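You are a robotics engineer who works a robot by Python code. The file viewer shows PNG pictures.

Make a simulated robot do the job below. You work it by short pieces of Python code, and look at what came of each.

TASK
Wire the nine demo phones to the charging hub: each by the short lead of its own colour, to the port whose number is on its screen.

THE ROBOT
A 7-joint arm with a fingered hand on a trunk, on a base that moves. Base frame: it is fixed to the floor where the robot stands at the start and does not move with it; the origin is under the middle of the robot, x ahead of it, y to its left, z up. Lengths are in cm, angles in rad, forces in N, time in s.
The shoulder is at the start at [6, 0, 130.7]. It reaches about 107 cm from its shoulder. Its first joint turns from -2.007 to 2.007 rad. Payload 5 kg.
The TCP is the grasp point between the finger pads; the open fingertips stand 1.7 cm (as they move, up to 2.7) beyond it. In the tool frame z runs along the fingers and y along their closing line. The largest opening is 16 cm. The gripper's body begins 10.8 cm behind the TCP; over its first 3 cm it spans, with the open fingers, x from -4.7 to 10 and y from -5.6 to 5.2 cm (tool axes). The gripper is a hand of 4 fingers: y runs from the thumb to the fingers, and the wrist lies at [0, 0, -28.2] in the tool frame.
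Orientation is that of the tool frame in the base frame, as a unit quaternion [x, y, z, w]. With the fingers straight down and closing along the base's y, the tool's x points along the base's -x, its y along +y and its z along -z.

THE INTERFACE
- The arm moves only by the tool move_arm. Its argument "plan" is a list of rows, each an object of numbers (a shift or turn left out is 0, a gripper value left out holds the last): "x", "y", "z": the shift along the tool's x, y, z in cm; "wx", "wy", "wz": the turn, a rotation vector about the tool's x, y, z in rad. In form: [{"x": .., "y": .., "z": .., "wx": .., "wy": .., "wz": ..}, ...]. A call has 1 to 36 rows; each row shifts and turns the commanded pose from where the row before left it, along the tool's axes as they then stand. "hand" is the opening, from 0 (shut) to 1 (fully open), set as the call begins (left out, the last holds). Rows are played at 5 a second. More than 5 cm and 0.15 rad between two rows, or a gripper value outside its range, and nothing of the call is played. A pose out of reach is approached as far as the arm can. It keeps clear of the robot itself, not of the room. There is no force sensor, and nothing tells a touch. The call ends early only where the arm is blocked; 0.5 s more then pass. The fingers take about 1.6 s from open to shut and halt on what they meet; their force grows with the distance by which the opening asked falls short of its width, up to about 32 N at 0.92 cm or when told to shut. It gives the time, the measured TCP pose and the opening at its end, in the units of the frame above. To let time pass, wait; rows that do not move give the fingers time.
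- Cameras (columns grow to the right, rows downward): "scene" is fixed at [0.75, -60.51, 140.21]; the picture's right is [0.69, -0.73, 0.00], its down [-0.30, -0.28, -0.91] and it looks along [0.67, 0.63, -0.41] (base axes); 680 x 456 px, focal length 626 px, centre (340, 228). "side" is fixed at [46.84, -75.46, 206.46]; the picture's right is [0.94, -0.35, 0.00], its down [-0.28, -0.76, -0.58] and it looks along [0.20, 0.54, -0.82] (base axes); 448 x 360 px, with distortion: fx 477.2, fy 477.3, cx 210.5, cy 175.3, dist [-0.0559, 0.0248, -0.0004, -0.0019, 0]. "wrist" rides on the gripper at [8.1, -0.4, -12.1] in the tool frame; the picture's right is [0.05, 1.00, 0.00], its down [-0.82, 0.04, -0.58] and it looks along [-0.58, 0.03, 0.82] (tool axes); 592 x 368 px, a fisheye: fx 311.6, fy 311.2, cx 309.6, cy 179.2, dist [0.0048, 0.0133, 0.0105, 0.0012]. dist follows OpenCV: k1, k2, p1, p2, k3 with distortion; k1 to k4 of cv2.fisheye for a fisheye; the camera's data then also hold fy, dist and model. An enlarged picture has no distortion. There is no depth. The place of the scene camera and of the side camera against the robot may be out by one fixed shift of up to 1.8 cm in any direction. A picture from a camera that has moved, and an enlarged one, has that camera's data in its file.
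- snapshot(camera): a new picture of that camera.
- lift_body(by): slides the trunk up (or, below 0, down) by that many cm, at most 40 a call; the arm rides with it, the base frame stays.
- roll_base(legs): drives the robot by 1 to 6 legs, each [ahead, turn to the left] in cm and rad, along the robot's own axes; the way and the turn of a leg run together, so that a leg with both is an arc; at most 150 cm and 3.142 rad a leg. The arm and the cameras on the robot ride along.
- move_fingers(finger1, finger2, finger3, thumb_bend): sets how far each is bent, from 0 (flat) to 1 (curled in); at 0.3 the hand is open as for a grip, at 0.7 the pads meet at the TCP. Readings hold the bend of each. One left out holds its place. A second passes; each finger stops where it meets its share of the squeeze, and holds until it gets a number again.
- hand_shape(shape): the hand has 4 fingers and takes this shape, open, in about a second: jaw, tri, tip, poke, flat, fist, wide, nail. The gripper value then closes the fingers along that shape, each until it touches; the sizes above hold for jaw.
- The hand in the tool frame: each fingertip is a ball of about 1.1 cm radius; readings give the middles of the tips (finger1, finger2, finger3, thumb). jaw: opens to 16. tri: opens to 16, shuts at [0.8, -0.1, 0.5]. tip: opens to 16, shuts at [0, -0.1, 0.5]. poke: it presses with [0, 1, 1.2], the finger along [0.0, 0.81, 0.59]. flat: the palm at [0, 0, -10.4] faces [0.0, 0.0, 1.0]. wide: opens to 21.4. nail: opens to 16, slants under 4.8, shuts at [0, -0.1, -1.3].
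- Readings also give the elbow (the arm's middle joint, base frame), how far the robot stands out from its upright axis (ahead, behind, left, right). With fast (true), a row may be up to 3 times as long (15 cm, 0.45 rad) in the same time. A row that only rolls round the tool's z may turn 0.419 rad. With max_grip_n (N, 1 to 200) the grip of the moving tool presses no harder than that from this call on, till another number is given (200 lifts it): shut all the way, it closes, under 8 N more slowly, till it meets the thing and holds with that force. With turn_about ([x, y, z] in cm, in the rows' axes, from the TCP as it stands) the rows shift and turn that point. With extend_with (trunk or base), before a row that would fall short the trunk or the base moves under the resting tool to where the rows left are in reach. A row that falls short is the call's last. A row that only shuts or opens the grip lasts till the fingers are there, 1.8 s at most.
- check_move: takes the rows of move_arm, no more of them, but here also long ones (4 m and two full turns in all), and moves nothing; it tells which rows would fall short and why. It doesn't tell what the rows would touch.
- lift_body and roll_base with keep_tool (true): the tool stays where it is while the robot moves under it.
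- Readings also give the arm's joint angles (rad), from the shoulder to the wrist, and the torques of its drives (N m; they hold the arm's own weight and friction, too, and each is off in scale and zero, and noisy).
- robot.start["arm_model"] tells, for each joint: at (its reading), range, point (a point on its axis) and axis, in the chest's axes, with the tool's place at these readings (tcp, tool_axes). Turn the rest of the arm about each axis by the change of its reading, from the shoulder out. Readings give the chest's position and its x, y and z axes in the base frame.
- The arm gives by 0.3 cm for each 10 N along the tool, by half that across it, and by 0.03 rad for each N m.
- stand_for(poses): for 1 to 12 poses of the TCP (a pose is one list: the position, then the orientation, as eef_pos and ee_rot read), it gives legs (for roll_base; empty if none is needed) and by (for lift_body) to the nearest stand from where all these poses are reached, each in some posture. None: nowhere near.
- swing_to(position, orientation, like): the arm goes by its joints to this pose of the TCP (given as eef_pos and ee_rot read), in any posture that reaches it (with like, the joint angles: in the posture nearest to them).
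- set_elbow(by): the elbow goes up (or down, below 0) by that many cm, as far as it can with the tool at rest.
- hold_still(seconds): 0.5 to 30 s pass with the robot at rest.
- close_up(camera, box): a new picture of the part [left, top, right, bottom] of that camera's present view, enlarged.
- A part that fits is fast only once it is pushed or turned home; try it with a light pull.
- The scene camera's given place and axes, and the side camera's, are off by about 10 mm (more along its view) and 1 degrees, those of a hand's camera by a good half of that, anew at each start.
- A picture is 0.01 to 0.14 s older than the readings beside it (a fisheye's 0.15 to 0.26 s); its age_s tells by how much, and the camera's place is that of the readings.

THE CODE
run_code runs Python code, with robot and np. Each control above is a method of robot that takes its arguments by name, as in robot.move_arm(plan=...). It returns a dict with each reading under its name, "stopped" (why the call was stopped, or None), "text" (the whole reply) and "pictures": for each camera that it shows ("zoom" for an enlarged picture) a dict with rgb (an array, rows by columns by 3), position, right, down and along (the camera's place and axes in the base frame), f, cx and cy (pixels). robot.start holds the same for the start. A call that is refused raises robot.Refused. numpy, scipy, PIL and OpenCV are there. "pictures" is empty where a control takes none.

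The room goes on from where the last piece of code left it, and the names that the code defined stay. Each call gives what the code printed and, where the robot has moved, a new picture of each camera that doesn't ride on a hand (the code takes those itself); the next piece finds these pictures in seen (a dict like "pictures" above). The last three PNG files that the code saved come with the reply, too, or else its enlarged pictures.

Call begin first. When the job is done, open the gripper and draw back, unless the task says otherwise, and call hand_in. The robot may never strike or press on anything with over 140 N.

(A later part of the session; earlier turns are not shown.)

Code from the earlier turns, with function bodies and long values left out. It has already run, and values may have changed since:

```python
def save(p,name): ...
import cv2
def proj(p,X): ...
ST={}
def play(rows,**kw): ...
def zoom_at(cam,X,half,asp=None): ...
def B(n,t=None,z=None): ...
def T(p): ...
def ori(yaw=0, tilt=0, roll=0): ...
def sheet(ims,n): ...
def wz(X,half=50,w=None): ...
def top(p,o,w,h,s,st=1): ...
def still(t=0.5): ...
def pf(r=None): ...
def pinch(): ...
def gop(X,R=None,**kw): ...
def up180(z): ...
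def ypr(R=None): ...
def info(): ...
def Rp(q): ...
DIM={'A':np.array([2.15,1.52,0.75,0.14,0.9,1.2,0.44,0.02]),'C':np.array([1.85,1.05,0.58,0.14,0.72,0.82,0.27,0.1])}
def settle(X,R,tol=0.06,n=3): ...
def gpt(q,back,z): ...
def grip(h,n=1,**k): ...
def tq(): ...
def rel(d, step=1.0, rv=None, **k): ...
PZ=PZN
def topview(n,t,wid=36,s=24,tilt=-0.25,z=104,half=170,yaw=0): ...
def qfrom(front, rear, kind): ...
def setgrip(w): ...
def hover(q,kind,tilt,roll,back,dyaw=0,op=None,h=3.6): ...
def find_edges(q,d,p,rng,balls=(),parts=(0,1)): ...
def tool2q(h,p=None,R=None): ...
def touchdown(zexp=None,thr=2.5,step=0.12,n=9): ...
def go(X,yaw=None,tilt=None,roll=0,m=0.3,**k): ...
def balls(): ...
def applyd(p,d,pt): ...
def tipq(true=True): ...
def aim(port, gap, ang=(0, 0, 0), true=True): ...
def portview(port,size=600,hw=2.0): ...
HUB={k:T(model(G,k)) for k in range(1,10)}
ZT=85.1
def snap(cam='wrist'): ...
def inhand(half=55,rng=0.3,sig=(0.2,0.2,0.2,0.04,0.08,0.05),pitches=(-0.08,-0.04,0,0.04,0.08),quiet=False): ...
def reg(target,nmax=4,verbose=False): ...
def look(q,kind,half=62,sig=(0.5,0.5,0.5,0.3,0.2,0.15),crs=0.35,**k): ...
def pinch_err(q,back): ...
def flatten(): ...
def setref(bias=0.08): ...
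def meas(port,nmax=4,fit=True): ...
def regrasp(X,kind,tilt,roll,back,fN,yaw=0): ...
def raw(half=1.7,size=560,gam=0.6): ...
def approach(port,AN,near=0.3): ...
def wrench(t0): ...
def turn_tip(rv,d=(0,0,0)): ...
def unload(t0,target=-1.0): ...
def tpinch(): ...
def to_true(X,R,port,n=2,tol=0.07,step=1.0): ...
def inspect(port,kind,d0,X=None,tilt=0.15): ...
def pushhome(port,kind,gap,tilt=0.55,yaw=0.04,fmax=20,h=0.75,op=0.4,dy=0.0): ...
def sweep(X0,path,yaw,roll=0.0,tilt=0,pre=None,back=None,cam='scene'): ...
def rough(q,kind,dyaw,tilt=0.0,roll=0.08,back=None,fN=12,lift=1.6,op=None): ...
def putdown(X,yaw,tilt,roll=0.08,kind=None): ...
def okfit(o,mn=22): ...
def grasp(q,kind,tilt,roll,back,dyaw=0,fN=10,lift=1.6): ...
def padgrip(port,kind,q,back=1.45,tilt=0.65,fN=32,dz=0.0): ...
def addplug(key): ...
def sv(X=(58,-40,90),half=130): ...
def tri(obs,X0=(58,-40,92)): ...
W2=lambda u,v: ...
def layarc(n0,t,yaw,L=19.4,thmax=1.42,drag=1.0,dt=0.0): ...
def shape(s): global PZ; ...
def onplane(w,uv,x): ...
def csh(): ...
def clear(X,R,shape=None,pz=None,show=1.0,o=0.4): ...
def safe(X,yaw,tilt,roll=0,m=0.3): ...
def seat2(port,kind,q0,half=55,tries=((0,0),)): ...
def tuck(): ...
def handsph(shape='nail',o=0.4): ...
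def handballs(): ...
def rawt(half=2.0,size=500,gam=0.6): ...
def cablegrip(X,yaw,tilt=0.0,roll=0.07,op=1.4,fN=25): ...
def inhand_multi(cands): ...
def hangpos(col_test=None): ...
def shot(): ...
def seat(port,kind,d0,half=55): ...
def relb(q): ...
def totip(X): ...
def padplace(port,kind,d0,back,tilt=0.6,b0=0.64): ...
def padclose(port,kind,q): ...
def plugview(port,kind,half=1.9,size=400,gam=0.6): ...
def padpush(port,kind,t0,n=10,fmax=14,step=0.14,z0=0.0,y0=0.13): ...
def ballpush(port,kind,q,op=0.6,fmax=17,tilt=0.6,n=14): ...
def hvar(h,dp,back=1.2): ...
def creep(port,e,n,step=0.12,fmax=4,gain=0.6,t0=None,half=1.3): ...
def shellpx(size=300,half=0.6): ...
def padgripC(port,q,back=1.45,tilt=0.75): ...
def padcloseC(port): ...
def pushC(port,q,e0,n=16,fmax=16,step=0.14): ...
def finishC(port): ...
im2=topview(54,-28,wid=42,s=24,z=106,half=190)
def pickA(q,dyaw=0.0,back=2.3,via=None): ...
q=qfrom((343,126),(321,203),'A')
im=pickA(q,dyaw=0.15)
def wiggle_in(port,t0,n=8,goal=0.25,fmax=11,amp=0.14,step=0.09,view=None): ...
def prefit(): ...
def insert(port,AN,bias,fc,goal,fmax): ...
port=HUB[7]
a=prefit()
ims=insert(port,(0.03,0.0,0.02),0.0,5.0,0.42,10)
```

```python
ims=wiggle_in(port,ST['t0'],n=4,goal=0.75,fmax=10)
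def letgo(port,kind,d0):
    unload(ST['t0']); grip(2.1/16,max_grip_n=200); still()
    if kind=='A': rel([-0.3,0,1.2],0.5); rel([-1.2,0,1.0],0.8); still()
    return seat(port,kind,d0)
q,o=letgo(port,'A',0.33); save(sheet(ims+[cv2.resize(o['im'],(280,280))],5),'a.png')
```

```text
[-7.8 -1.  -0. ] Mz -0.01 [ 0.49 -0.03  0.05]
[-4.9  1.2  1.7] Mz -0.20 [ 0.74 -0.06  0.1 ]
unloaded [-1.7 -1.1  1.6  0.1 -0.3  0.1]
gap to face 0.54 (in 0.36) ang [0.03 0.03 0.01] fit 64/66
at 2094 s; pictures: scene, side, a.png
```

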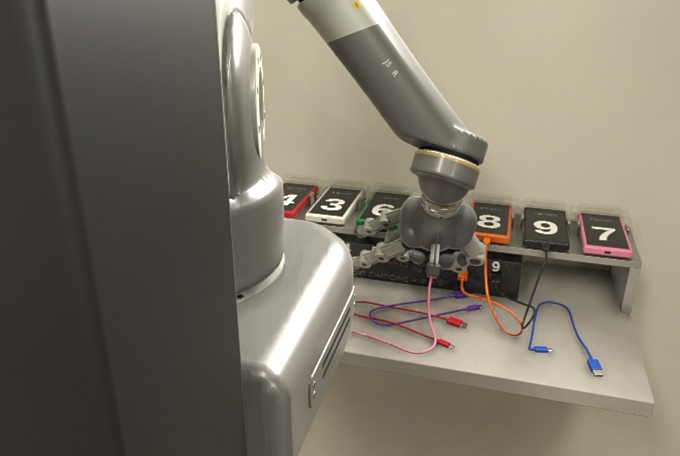

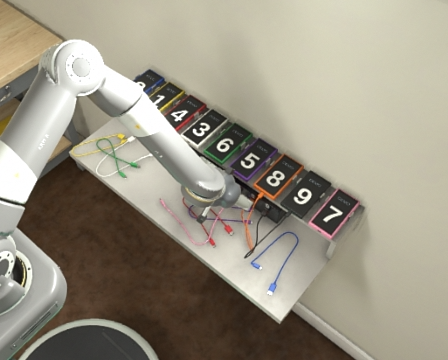

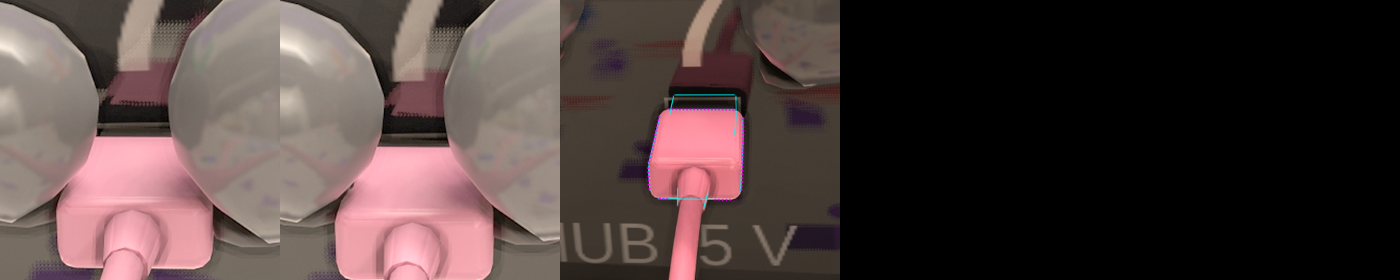

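```python
def ballpush(port,kind,q,op=0.5,fmax=17,tilt=0.6,n=14):
    L=DIM[kind][0]; R=ori(0.03,tilt,0.04); c=q[:3]-L*Rp(q)[:,0]; X=c+[-1.35,0.0,0.0]
    print(clear(X,R,o=0.7,show=0.4),clear(port+[-L-0.7,0,0],R,o=0.0,show=0.4))
    to_true(X+[-0.3,0,1.6],R,port,n=1,step=1.2); to_true(X,R,port,n=3,tol=0.06,step=0.6); grip(op/16,max_grip_n=200); still(); pf(); reg(port); print('start',(tpinch()-port).round(2)); ims=[plugview(port,kind,size=280)]
    rel([0.1,0,0]); still(); t0=tq(); ST['t0']=t0; reg(port); y0,z0=(X-port)[1:]; g0=port[0]-q[0]
    for i in range(n):
        e=tpinch()-port; s=np.clip((e[0]+L+0.85+g0)/g0*2,0,1); e=e-[0,y0+(0.03-y0)*s,z0*(1-s)]
        rel([0.17,np.clip(-0.6*e[1],-.08,.08),np.clip(-0.4*e[2],-.05,.05)]); still(); f=wrench(t0); reg(port); e=tpinch()-port; print('F',f[:3].round(1),e.round(2),'%.3f'%ST['rms'])
        stop=f[0]<-fmax or e[0]>-L-0.45 or (e[0]>-L-0.8 and f[0]<-11)
        if i%3==2 or stop: ims.append(plugview(port,kind,size=280))
        if stop: break
    return ims
def homeA(port,q):
    ST['yaw']=0; rel([-2,0,2],1); go([57,port[1]+3,104],0,0.45,0,step=2.5); shape('tip'); setgrip(2.2)
    go(port+[-6,0.3,4.5],0.03,0.6,0.04,step=2); still(); q,o=seat(port,'A',q[0]+0.9-port[0]); okfit(o)
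    ims=ballpush(port,'A',q); grip(2.2/16,max_grip_n=200); rel([-1.2,0,0.3],0.5); rel([-1,0,2.5],1); still()
    im=inspect(port,'A',0.88); return sheet(ims+[cv2.resize(im[:,:400],(280,280)),cv2.resize(im[:,400:],(280,280))],4)
im=homeA(port,q); save(im,'a.png')
```

```text
tip 15.91 [0.02, 0.3, 0.02, 0.3] [[2.99, 12.36, -1.33], [-0.05, 9.12, 0.62], [-3.04, 12.44, -1.5], [0.09, -9.15, 0.42]]
gap to face 0.54 (in 0.36) ang [0.03 0.04 0.02] fit 57/57
[] []
tip 0.64 [0.19, 0.71, 0.2, 0.69] [[3.03, 10.34, 0.12], [-0.04, 0.93, 0.44], [-3.0, 10.27, -0.03], [0.04, -1.42, 0.32]]
start [-4.07 -0.08 -0.03]
F [ 1.1 -0.4 -0.2] [-3.81 -0.08 -0.03] 0.008
F [-1.8  0.1  0.3] [-3.7  -0.14 -0.03] 0.007
F [-2.9 -0.5  0. ] [-3.64 -0.1  -0.11] 0.006
F [-4.6 -0.5 -0.4] [-3.62 -0.13 -0.12] 0.007
F [-6.2 -0.5 -0.8] [-3.59 -0.18 -0.06] 0.007
F [-8.9 -1.4 -1. ] [-3.52 -0.13 -0.11] 0.008
F [-10.4  -1.4  -0.8] [-3.44 -0.08 -0.07] 0.008
F [-9.3 -0.9  0.5] [-3.09 -0.09 -0.08] 0.006
F [-10.   -1.4  -0.1] [-3.04 -0.06 -0.1 ] 0.009
F [-13.1  -2.3  -1.2] [-2.98 -0.05  0.02] 0.007
F [-15.3  -2.5  -0.7] [-2.96 -0.05  0.01] 0.008
F [-17.4  -2.7  -0.9] [-2.94 -0.04  0.01] 0.009
gap to face 0.00 (in 0.90) ang [-0.01  0.02 -0.01] fit 53/65
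at 2131 s; pictures: scene, side, a.png
```

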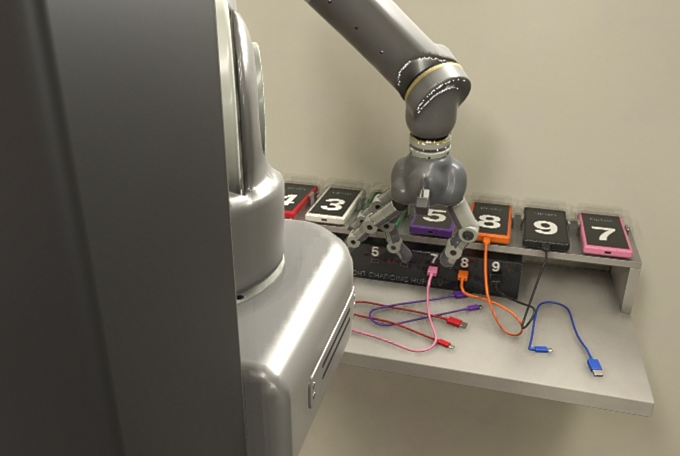

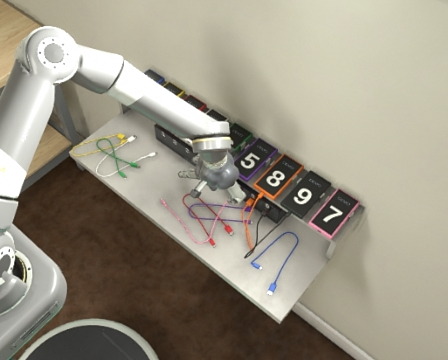

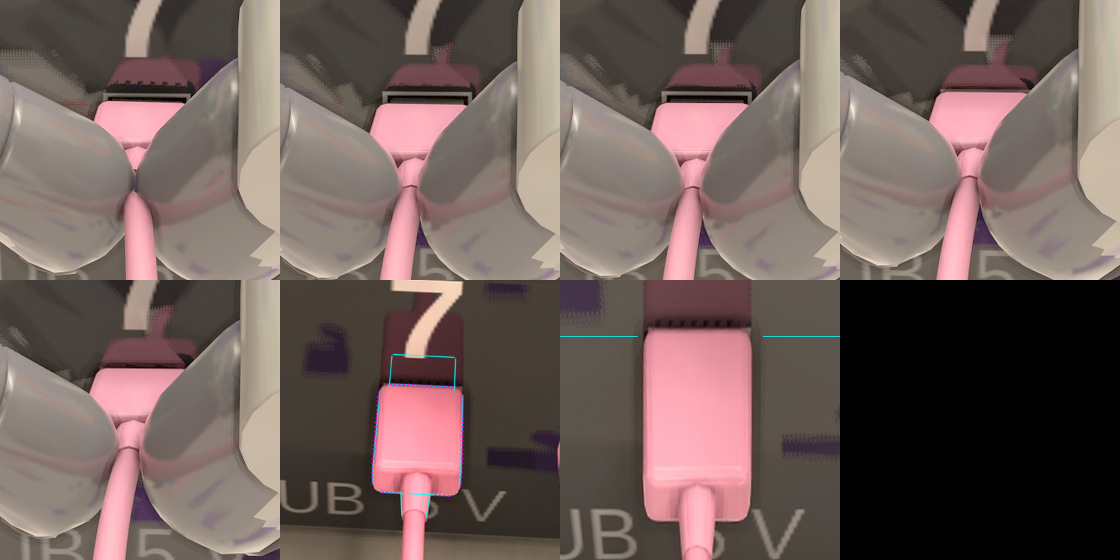

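```python
addplug(7); go([54,-36,106],0,0.1,0); shape('nail'); setgrip(14); im2=topview(52,-34,wid=34,s=30,z=104,half=160); save(im2,'a.png')
```

```text
nail 16.02 [0.02, 0.3, 0.02, 0.3] [[2.98, 12.35, -1.47], [-0.04, 8.99, 0.7], [-2.96, 12.46, -1.45], [-0.01, -9.25, 0.37]]
at 2139 s; pictures: scene, side, a.png
```

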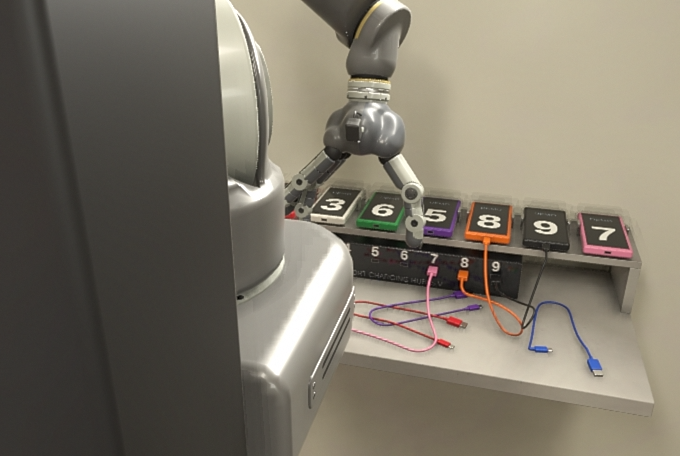

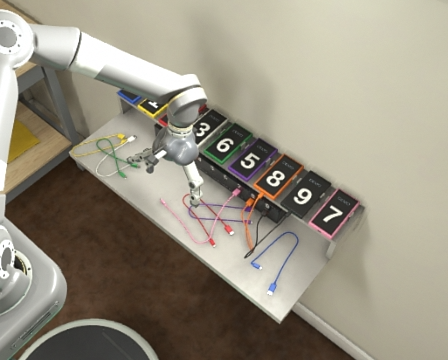

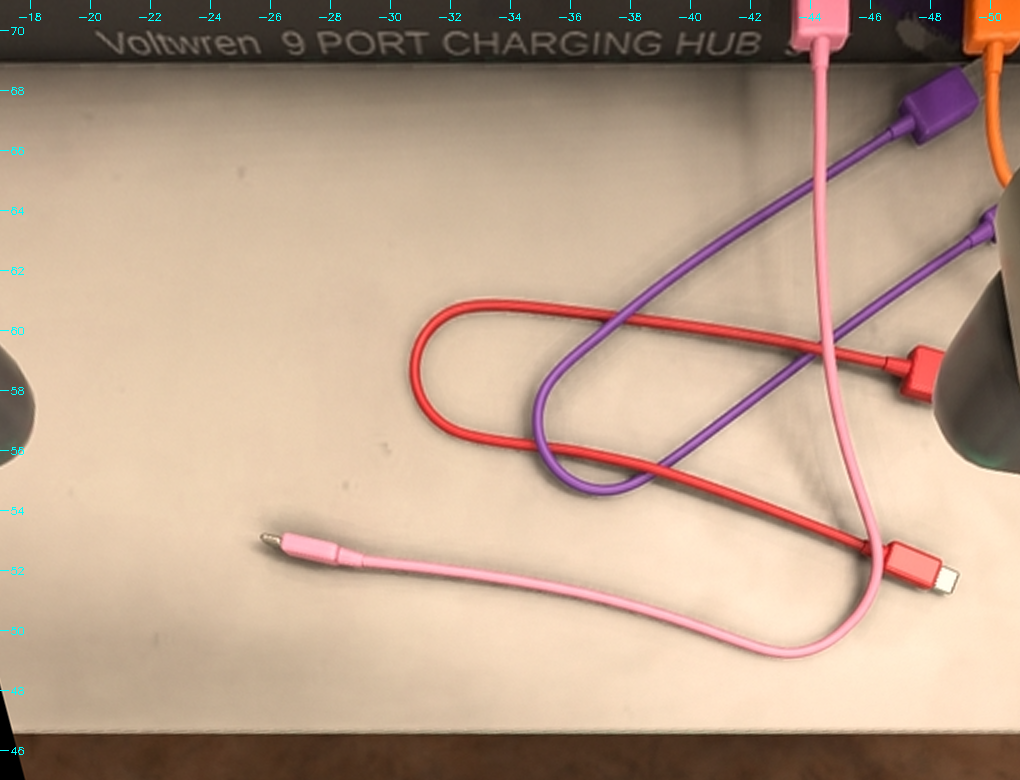

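```python
def topple(q,kind,side=1,tilt=0.2,dyaw=0.0,roll=0.05):
    d=DIM[kind]; q=q.copy(); q[2]=ZT+d[1]/2; q[5]=np.pi/2; q[4]=0; back=d[0]/2+0.25; op=2.4
    setgrip(op); X=gpt(q,back,ZT+1.4); y=q[3]+dyaw; R=ori(y,tilt,roll); print([x for x in clear(X,R,show=0.6,o=0.9) if x[1]!='table'])
    go(X+[0,0,8],y,tilt,roll); gop(X+[0,0,1.6],R,step=1.5); still(); q,o=look(q,kind,sig=(0.6,0.6,0.15,0.2,0.08,0.15),crs=0.6); a=o['im']
    X=gpt(q,back,ZT+2.0); gop(X,R,step=1); still(); snap(); rel(pinch_err(q,back)); still(); touchdown(); h=0.7 if kind=='C' else 1.05; rel([0,0,h+0.08]); still(); b=raw(half=2.2,size=400)
    v=side*np.array([-np.sin(y),np.cos(y),0]); rel(v*(1.5-d[2]/2+0.65*d[1]),0.25); still(); c=raw(half=2.2,size=400); rel(-v*0.6+[0,0,1.5],0.8); still()
    q2=q.copy(); q2[:3]+=v*(d[1]+d[2])/2; q2[2]=ZT+d[2]/2; q2[5]=0; q2,o=look(q2,kind,sig=(0.6,0.6,0.15,0.2,0.08,0.05),crs=0.8)
    return q2,o,np.hstack([a,b,c,o['im']])
ST['yaw']=0; q=qfrom((261,539),(338,553),'C'); print(q); go([50,-30,104],1.35,0.2,0.05)
q,o,im=topple(q,'C'); save(im,'a.png')
```

```text
[ 52.901 -26.427  85.39    1.391  -0.03    0.   ]
[]
plug [ 52.97 -26.81  85.59   1.35   0.02   1.57] fit 71/71 balls [-1.01  2.49 -2.41] [-0.82  2.39  2.31]
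touch [ 52.665 -27.617  86.269] [0.722 0.093 2.629]
plug [ 51.96 -26.61  85.25   1.4    0.05  -0.02] fit 30/41 balls [-0.77  2.59  3.19] [-0.79 -2.05  3.07]
at 2163 s; pictures: scene, side, a.png
```

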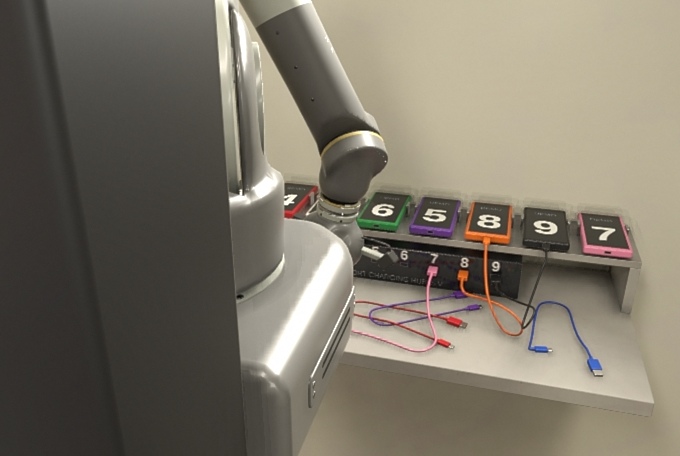

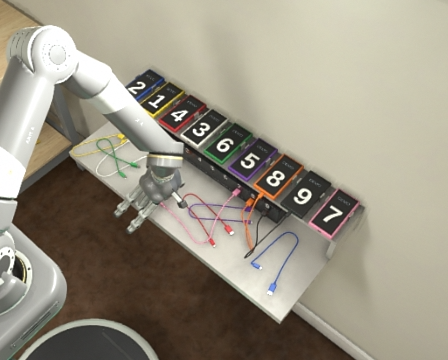

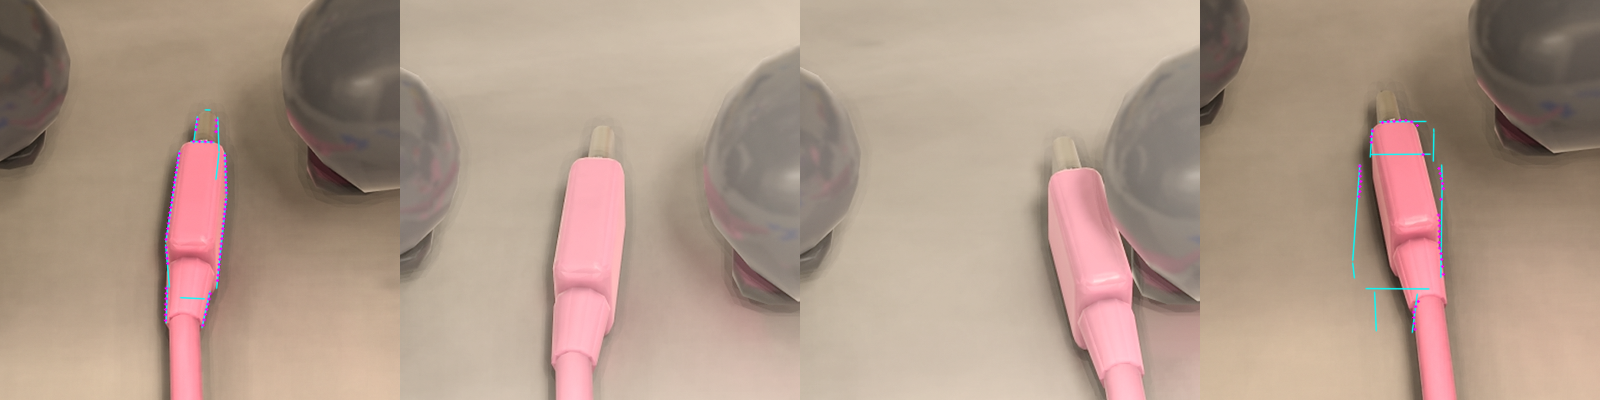

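```python
def flip(q,kind,tilt=0.15,ang=0.75):
    d=DIM[kind]; q=q.copy(); q[2]=ZT+d[1]/2; q[5]=np.pi/2; q[4]=0; back=d[0]/2+0.15; op=1.7
    y=q[3]; R=ori(y,tilt,0.05); X=gpt(q,back,ZT+1.4); setgrip(op)
    if np.linalg.norm((pinch()-X)[:2])>2.5 or pinch()[2]>ZT+7: go(X+[0,0,8],y,tilt,0.05)
    gop(X+[0,0,1.6],R,step=1.5); still(); q,o=look(q,kind,sig=(0.6,0.6,0.15,0.25,0.08,0.15),crs=0.7); okfit(o); a=o['im']
    y=q[3]; R=ori(y,tilt,0.05); ST['yaw']=y; X=gpt(q,back,ZT+2.0); gop(X,R,step=1); still(); snap(); rel(pinch_err(q,back)); still(); touchdown()
    grip(0.0,max_grip_n=8); still(0.8); rel([0,0,0.8]); rel([0,0,0.8]); still(); b=raw(half=2.2,size=400); X=pinch(); X[2]=ZT+3.0
    while clear(X,ori(y,tilt,ang),show=0.25,o=0.5): X[2]+=0.1
    go(X+[0,0,0.5],y,tilt,ang,m=None,step=0.8,astep=0.1); go(X,y,tilt,ang,m=None); still(); grip(1.8/16,max_grip_n=200); still(1)
    go(X+[0,0,1],y,tilt,0.05,m=None); still(); q2=q.copy(); q2[2]=ZT+d[2]/2; q2[4:]=0; z=wz(q2[:3],110)
    o_=[round(q2[0]),round(q2[1]),ZT+d[2]/2]; im=top(z,o_,8,8,50,1); ST['loc']=(o_,8,8,50)
    return np.hstack([a,b,im])
def qloc(front,rear,kind):
    o_,w,h,s=ST['loc']; f=lambda u,v:np.array([o_[0]-(v/s-h/2),o_[1]-(u/s-w/2)]); a=f(*front); b=f(*rear); yaw=np.arctan2(a[1]-b[1],a[0]-b[0]); c=(a+b)/2; d=DIM[kind]
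    o=c+np.array([np.cos(yaw),np.sin(yaw)])*(d[0]-d[4])/2
    return np.array([o[0],o[1],ZT+d[2]/2,yaw,-0.03,0])
q=np.array([51.9,-26.6,85.6,1.62,0,np.pi/2]); im=flip(q,'C'); save(im,'a.png')
```

```text
plug [ 51.99 -26.71  85.67   1.58  -0.     1.58] fit 69/70 balls [-1.12  2.55 -1.96] [-0.92  2.53  2.  ]
touch [ 52.091 -27.895  86.25 ] [ 1.088 -0.039  4.866]
at 2188 s; pictures: scene, side, a.png
```

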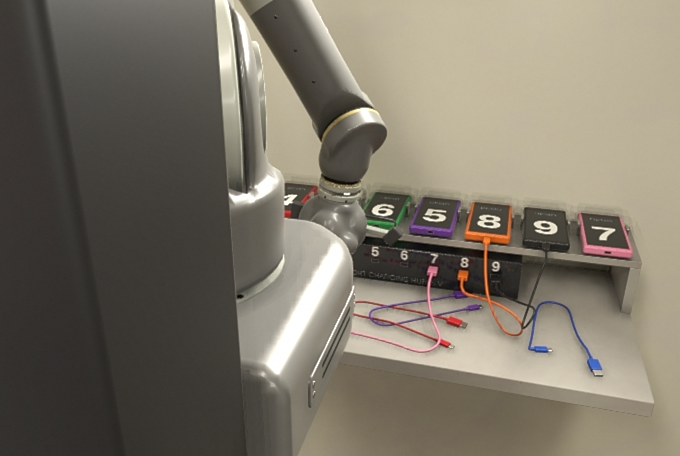

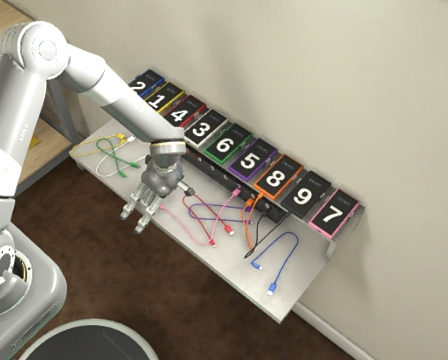

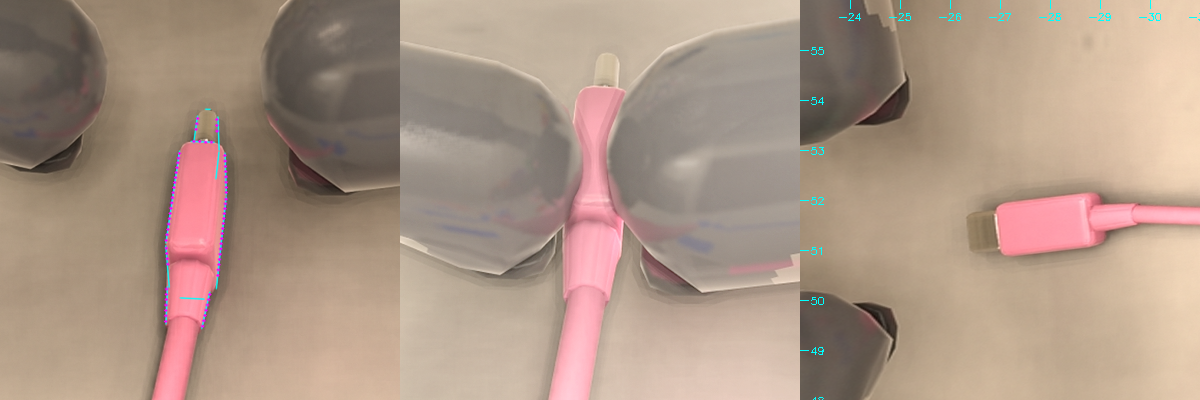

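```python
def pickC(q,dyaw=0.0,back=1.8,roll=0.09,via=None):
    y=q[3]+dyaw; op=1.75+abs(dyaw); setgrip(op); X=gpt(q,back,98)
    if via is not None: go(via,y,0.45,roll)
    elif pinch()[2]<ZT+7: go(pinch()+[0,0,0.5],y,0.45,roll,m=None)
    q,o=hover(q,'C',0.45,roll,back,dyaw=dyaw,op=op); okfit(o)
    im=grasp(q,'C',0.45,roll,back,dyaw=dyaw,fN=10); ST['yaw']=ypr()[0]+2*np.pi*round((y-ypr()[0])/2/np.pi); return im
q=qloc((168,232),(300,217),'C'); print(q); im=pickC(q); save(im,'a.png')
go([52,-34,96],1.2,0.45,0.05,step=1.3); go([55,-48,104],0.4,0.4,0.04,step=1.3,astep=0.1); go([58,-62,103],0,0.4,0.04,step=1.2); go([60,-68,98.5],0,0.4,0.04,step=1.0); still()
save(zoom_at('scene',B([60,-58,92]),140),'b.png'); info()
```

```text
[ 51.446 -27.119  85.39    1.684  -0.03    0.   ]
clearance []
plug [ 51.27 -27.25  85.37   1.69  -0.01  -0.01] fit 63/63 balls [-1.78  2.01  3.35] [-1.84 -2.27  3.25]
plug [ 51.29 -27.27  85.31   1.69  -0.01  -0.  ] fit 59/59 balls [-1.74  2.14  1.72] [-1.79 -2.14  1.67]
touch [ 51.52  -28.988  86.312] [1.327 0.775 4.893]
plug [ 51.31 -27.26  85.29   1.69  -0.    -0.  ] fit 60/60 balls [-1.8   2.1   1.07] [-1.82 -2.06  1.  ]
nail 0.22 [0.21, 0.74, 0.21, 0.59] [[3.05, 10.22, 0.1], [-0.03, 1.01, -1.18], [-3.03, 10.15, 0.07], [-0.03, -1.53, -1.46]]
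in hand: tilt 0.459 yaw -0.015 roll -0.068 pos [-1.104 -0.334  0.37 ] fit 19 19 0.0053 balls [-1.67  1.26  1.  ] [-1.76 -1.3   1.08]
pinch [ 60.035 -67.976  98.523] yaw,tilt,roll [0.    0.402 0.038] j [0.215, 0.99, -0.649, 1.665, -1.515, -0.887, 0.15] t 2214.5
at 2215 s; pictures: scene, side, a.png, b.png
```

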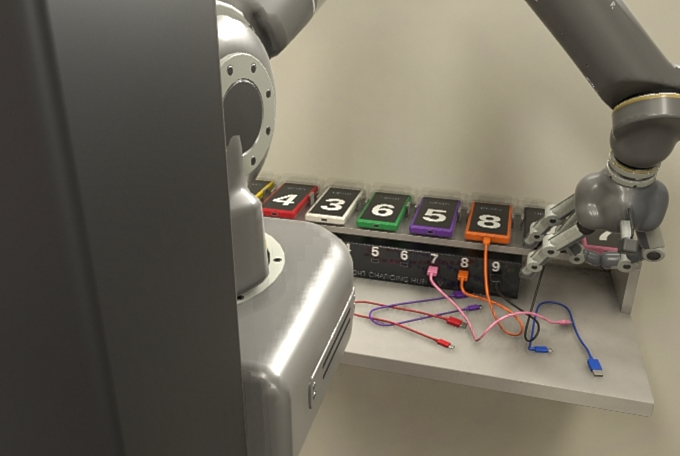

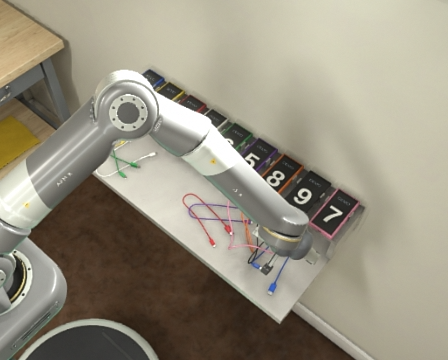

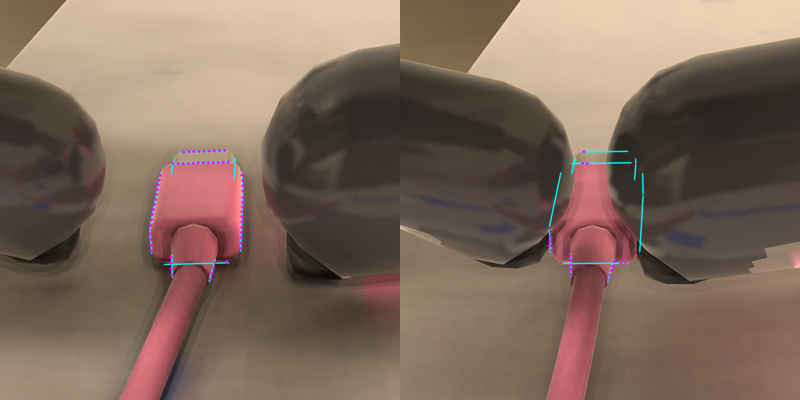

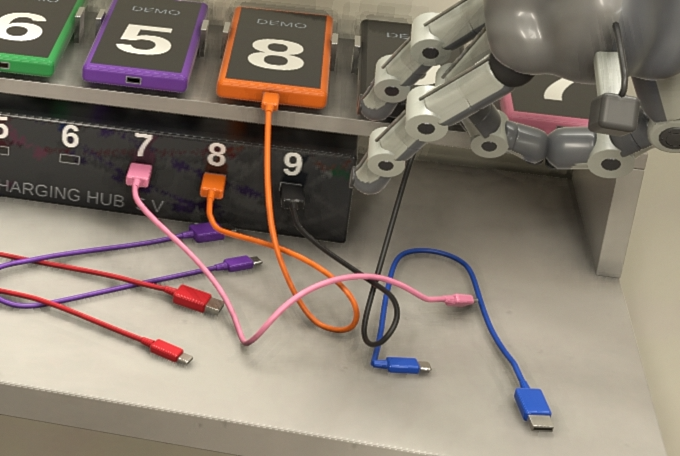

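```python
grip(3/16,max_grip_n=200); go([54,-62,106],0,0,0); setgrip(14); im2=topview(54,-60,wid=34,s=28,z=106,half=160); save(im2,'a.png'); save(zoom_at('scene',B([60,-60,88]),80),'b.png')
```

```text
at 2221 s; pictures: scene, side, a.png, b.png
```

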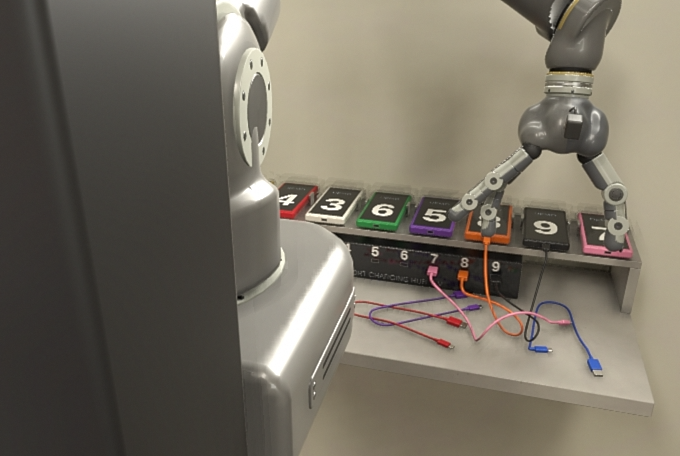

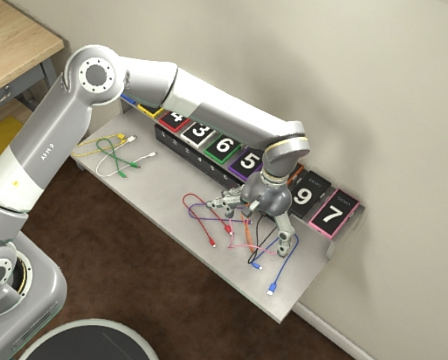

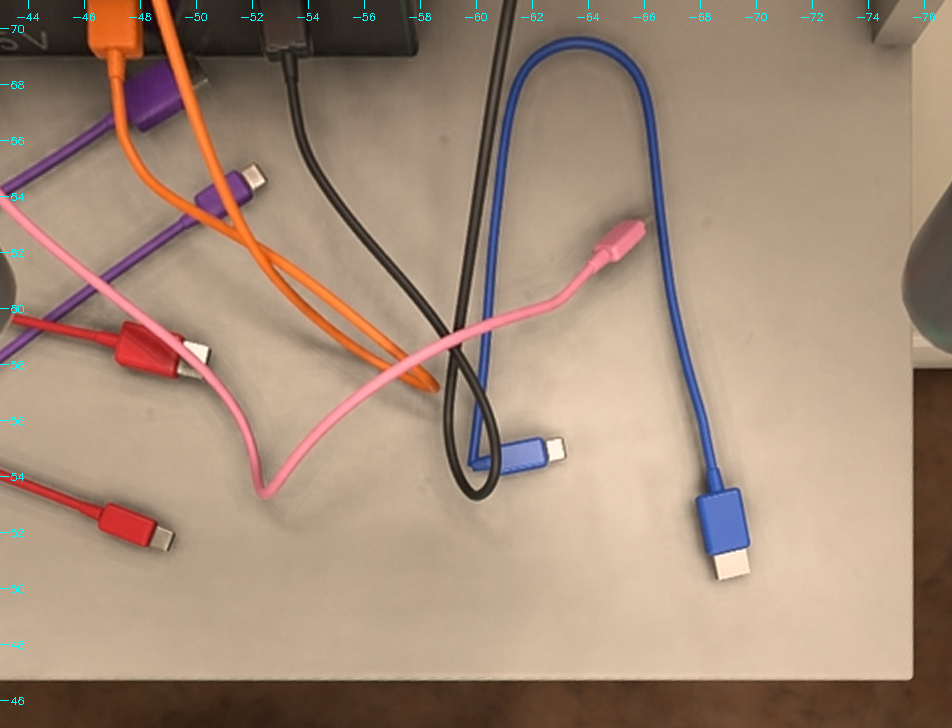

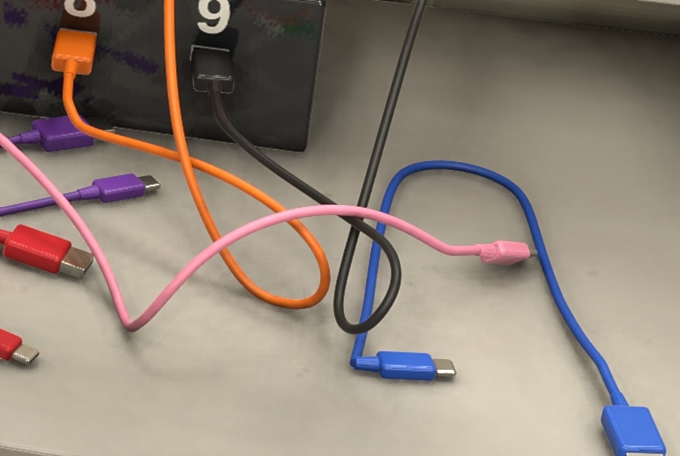

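```python
zA=ST['top'][0]
go([50,-55,98],0,0.45,0); still(); zB=wz([57,-56,89],130)
def colmask(rgb,ref):
    x=rgb.astype(float); c=x/np.maximum(x.sum(2,keepdims=True),1); r=np.array(ref,float); r/=r.sum(); return np.linalg.norm(c-r,axis=2)
def height_of(n,t,zA,zB,z0=85.45):
    X=B([n,t,z0]); u,v=proj(zA,X)[0]; ref=zA['rgb'][int(v)-1:int(v)+2,int(u)-1:int(u)+2].reshape(-1,3).mean(0); m=cv2.GaussianBlur(colmask(zB['rgb'],ref),(0,0),1.5); out=[]
    for z in np.arange(85.2,95,0.05):
        P=zA['position']+(X-zA['position'])*(z-zA['position'][2])/(z0-zA['position'][2]); a,b=proj(zB,P)[0]
        if 0<=a<m.shape[1] and 0<=b<m.shape[0]: out.append((m[int(b),int(a)],*T(P)))
    out=np.array(out); k=out[:,0]<out[:,0].min()+0.015; return ref.round(),out[k][[0,len(out[k])//2,-1]].round(2)
for n,t in ((55.7,-54.3),(57.4,-56.5),(59.6,-61.0),(56.4,-51.3)): print(height_of(n,t,zA,zB))
save(up180(zB),'a.png')
```

```text
(array([227., 149., 147.]), array([[  0.03,  54.82, -55.07,  89.3 ],
       [  0.02,  54.76, -55.12,  89.55],
       [  0.03,  54.7 , -55.17,  89.8 ]]))
(array([254., 168., 178.]), array([[  0.02,  56.12, -57.11,  90.  ],
       [  0.02,  56.08, -57.13,  90.15],
       [  0.02,  56.05, -57.14,  90.25]]))
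(array([250., 145., 155.]), array([[  0.03,  58.52, -60.99,  88.55],
       [  0.02,  58.45, -60.98,  88.75],
       [  0.03,  58.4 , -60.98,  88.9 ]]))
(array([229., 143., 147.]), array([[  0.02,  56.46, -51.23,  85.2 ],
       [  0.01,  56.39, -51.31,  85.5 ],
       [  0.02,  56.32, -51.39,  85.75]]))
at 2223 s; pictures: scene, side, a.png
```

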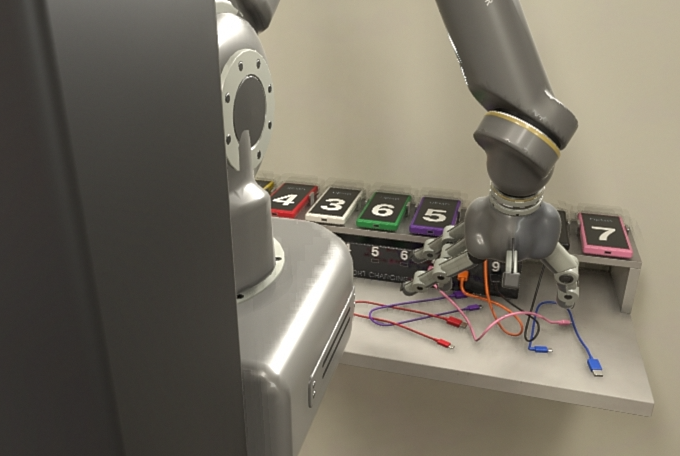

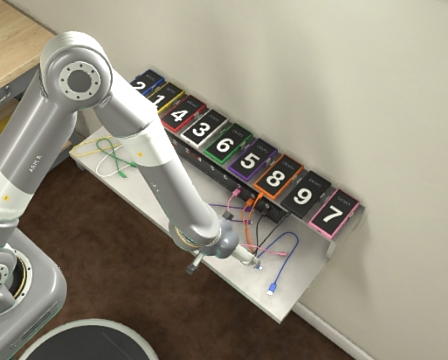

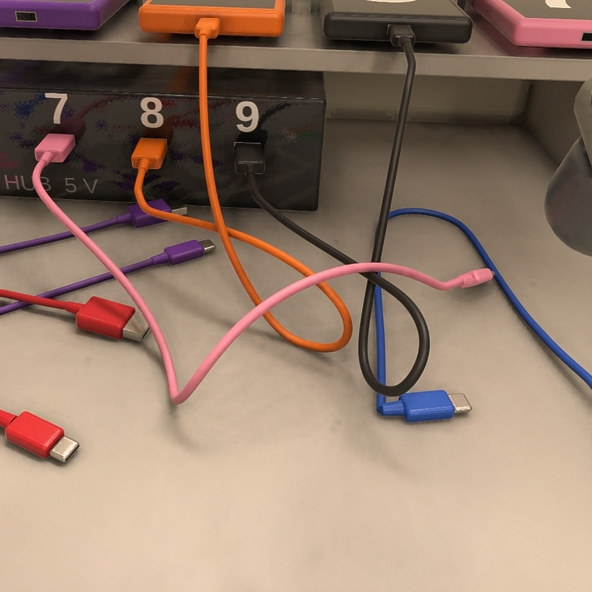

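```python
ST['yaw']=0; go([50,-54,103],0,0.1,0); setgrip(2.0); go([54,-55,100],2.15,0,0); X=np.array([55.1,-55.6,90.5]); print(clear(X,ori(2.15,0,0),o=0.7,show=1))
gop(X+[0,0,2],ori(2.15,0,0),step=1.5); settle(X,ori(2.15,0,0)); a=raw(half=2.4,size=400); grip(0.0,max_grip_n=25); still(1); pf(); b=raw(half=2.4,size=400)
go([54.5,-53,95],2.15,0,0,step=0.8); still(); c=zoom_at('scene',B([58,-54,92]),110)['rgb']
save(np.hstack([a,b,cv2.resize(c,(596,400))]),'a.png')
```

```text
[]
nail 0.01 [0.24, 0.76, 0.25, 0.85] [[3.07, 9.81, 0.27], [0.02, 0.59, -1.28], [-3.05, 9.82, 0.32], [0.02, -1.12, -1.26]]
at 2241 s; pictures: scene, side, a.png
```

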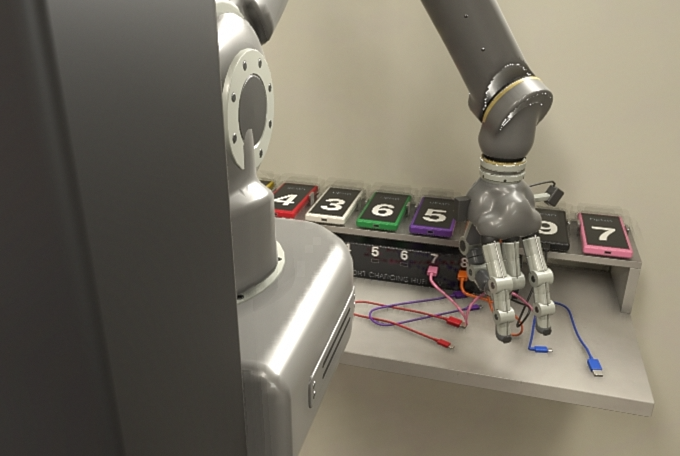

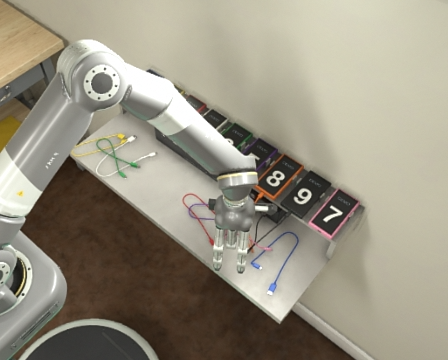

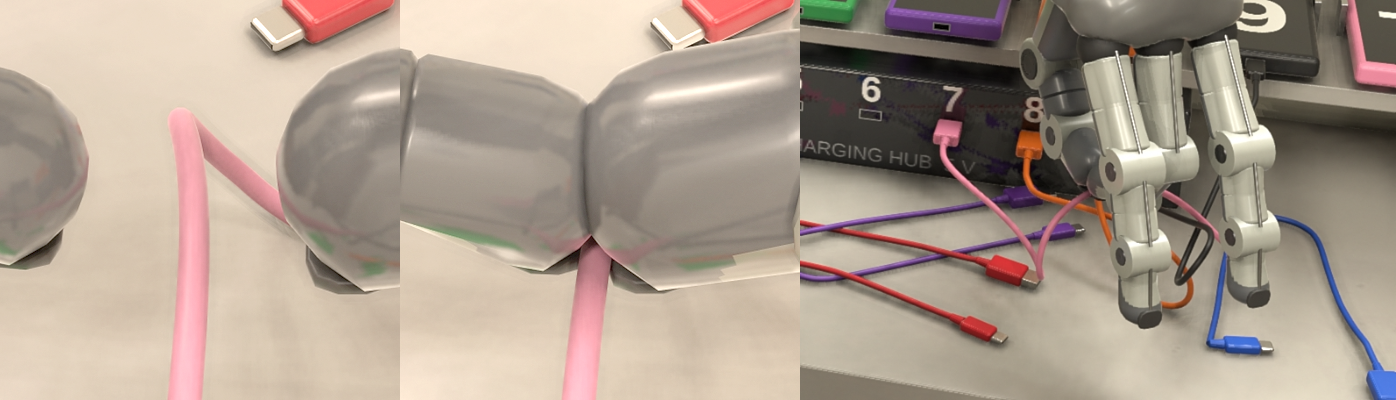

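```python
ims=[]
def shot(X=(54,-38,90),h=85): still(); ims.append(sv(X,h))
go([55,-49,103],2.15,0,0,step=0.8); go([56,-40,103],0.5,0,0,step=1,astep=0.07); go([55,-34,100.5],-1.2,0,0,step=1,astep=0.07); still(1); shot()
w=snap(); ims.append(cv2.resize(up180(w),(448,358)))
go([54,-33.5,96],-1.2,0,0,step=0.6); shot(); go([52.5,-36,92.5],-1.3,0,0,step=0.6); shot(); go([51.5,-39,89.5],-1.35,0,0.1,step=0.6); shot(); ims.append(cv2.resize(up180(snap()),(448,358)))
save(sheet(ims,3),'a.png'); info()
```

```text
pinch [ 51.607 -39.168  89.818] yaw,tilt,roll [-1.355  0.002  0.099] j [-0.497, 1.072, -0.752, 2.039, -1.438, -0.759, 1.803] t 2264.9
at 2265 s; pictures: scene, side, a.png
```

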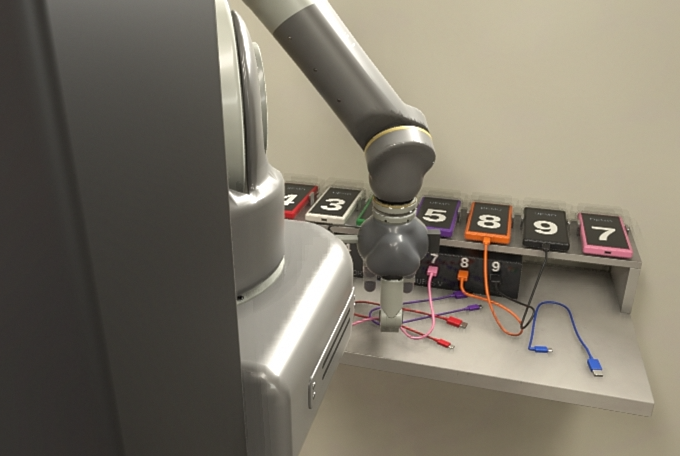

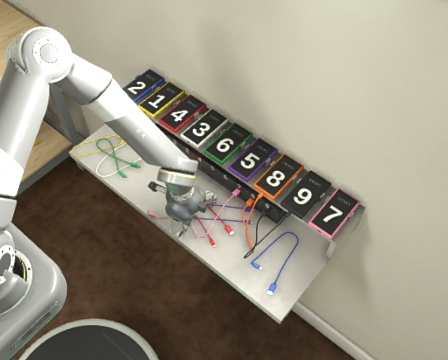

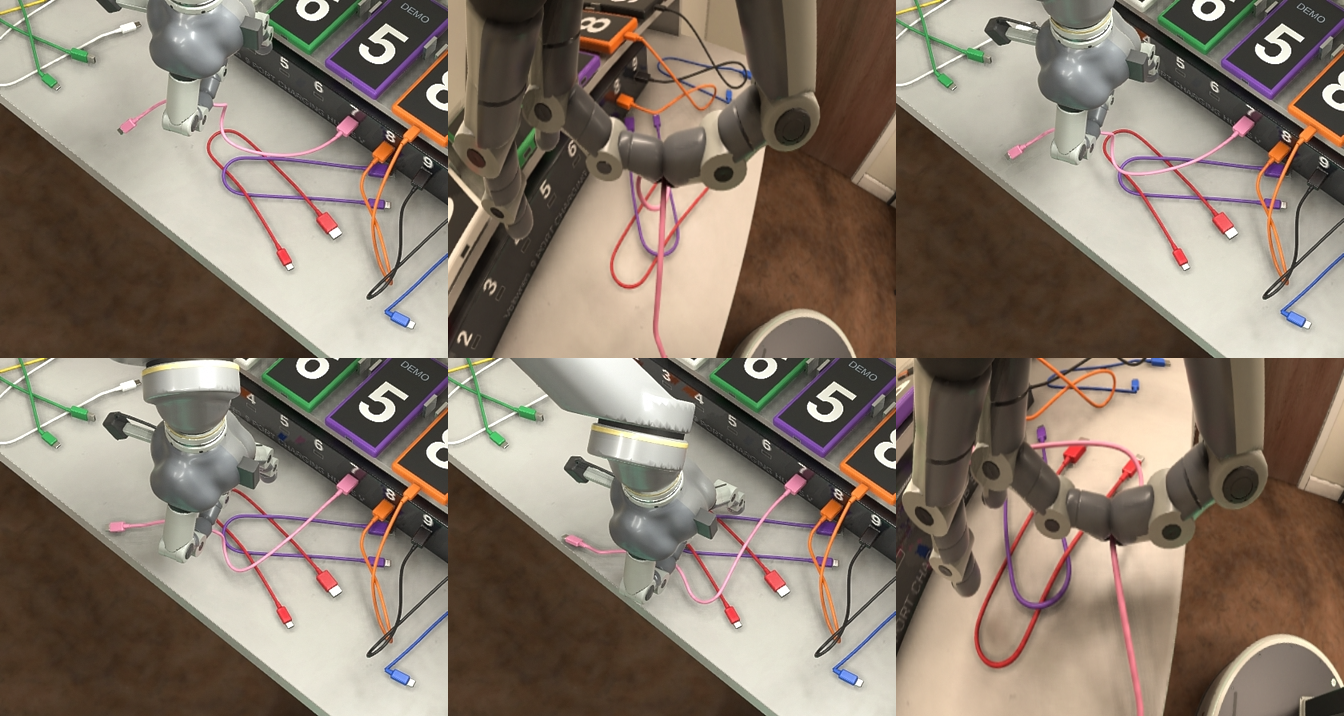

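```python
go([51.5,-39,89.5],-1.65,0,0.1,step=0.6,astep=0.04); go([51,-40,87.8],-1.65,0,0.12,step=0.6); still(); grip(2.5/16,max_grip_n=200); still(); rel([0,0,4],1.2); go([49,-36,104],-1.2,0,0); go([50,-34,104],0,-0.1,0); setgrip(14)
im2=topview(52,-34,wid=34,s=30,z=104,half=160); save(im2,'a.png')
```

```text
at 2282 s; pictures: scene, side, a.png
```

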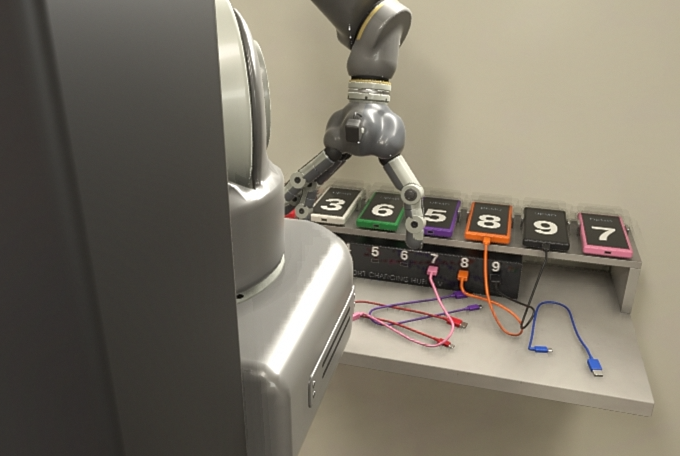

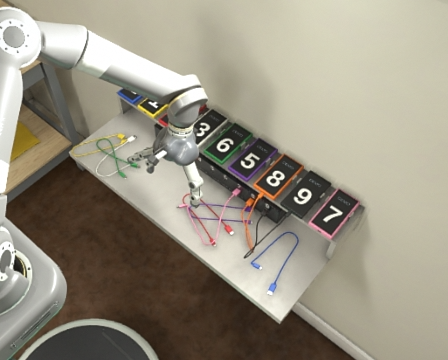

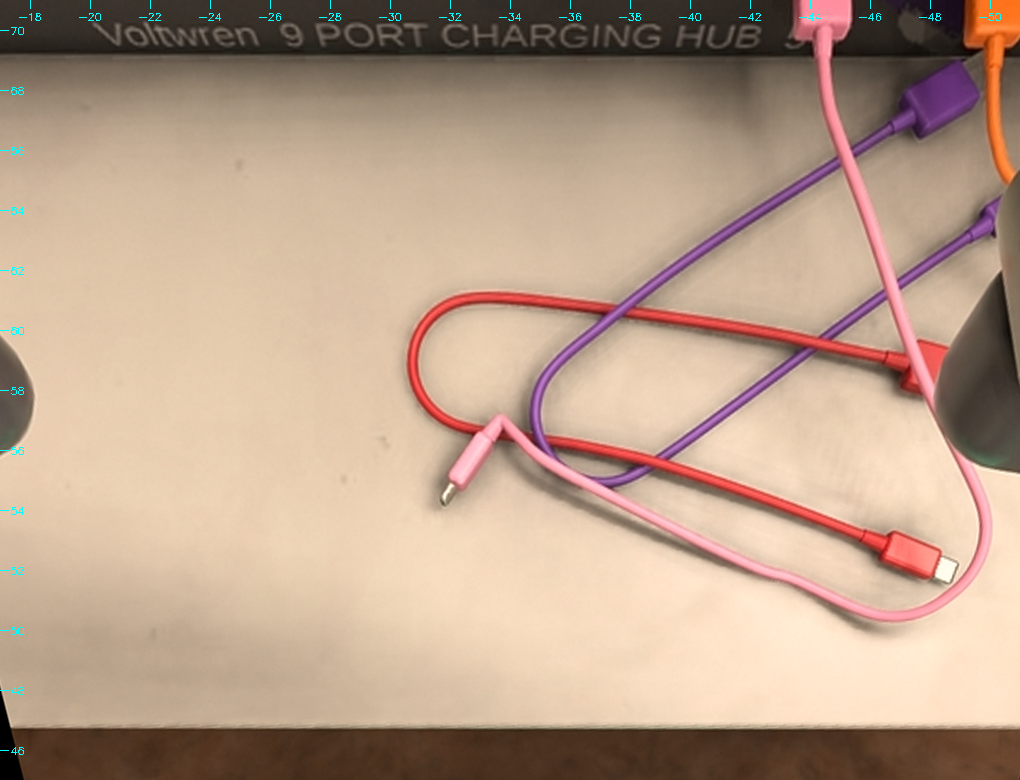

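```python
def flip(q,kind,tilt=0.15,ang=0.75,to=None,back=None):
    d=DIM[kind]; q=q.copy(); q[2]=ZT+d[1]/2; q[5]=np.pi/2; back=back or d[0]/2+0.15; op=1.7
    y=q[3]; R=ori(y,tilt,0.05); X=gpt(q,back,ZT+1.4); setgrip(op)
    if np.linalg.norm((pinch()-X)[:2])>2.5 or pinch()[2]>ZT+7: go(X+[0,0,8],y,tilt,0.05)
    gop(X+[0,0,1.6],R,step=1.5); still(); q,o=look(q,kind,sig=(0.6,0.6,0.15,0.25,0.15,0.15),crs=0.7); okfit(o); a=o['im']
    y=q[3]; R=ori(y,tilt,0.05); ST['yaw']=y; X=gpt(q,back,ZT+2.1); gop(X,R,step=1); still(); snap(); rel(pinch_err(q,back)); still(); touchdown()
    grip(0.0,max_grip_n=10); still(0.8); rel([0,0,0.8]); rel([0,0,0.8]); still(); b=raw(half=2.2,size=400); X=pinch(); X[2]=ZT+3.0
    if to is not None: X[:2]=to[:2]; y=to[2]; go(X,y,tilt,0.05,step=0.8,astep=0.08)
    while clear(X,ori(y,tilt,ang),show=0.25,o=0.5): X[2]+=0.1
    go(X+[0,0,0.5],y,tilt,ang,m=None,step=0.8,astep=0.1); go(X,y,tilt,ang,m=None); still(); grip(1.8/16,max_grip_n=200); still(1)
    go(X+[0,0,1.5],y,tilt,0.05,m=None); setgrip(5); still(); z=wz([X[0],X[1],85.4],130)
    o_=[round(X[0]),round(X[1]),ZT+d[2]/2]; im=top(z,o_,10,10,40,1); ST['loc']=(o_,10,10,40)
    return np.hstack([a,b,im])
q=qfrom((443,503),(487,434),'C'); q[4]=-0.1; print(q); ST['yaw']=0; go([52,-32,104],2.55,0.15,0.05)
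im=flip(q,'C',to=(52,-26,1.6),back=0.85); save(im,'a.png'); save(sv((55,-36,86),80),'b.png')
```

```text
[ 54.907 -32.196  85.39    2.574  -0.1     0.   ]
plug [ 54.95 -32.38  85.64   2.54  -0.02   1.58] fit 67/69 balls [-0.91  2.54 -1.82] [-0.83  2.57  2.26]
touch [ 55.591 -32.833  86.34 ] [-0.06   0.555  2.904]
at 2319 s; pictures: scene, side, a.png, b.png
```

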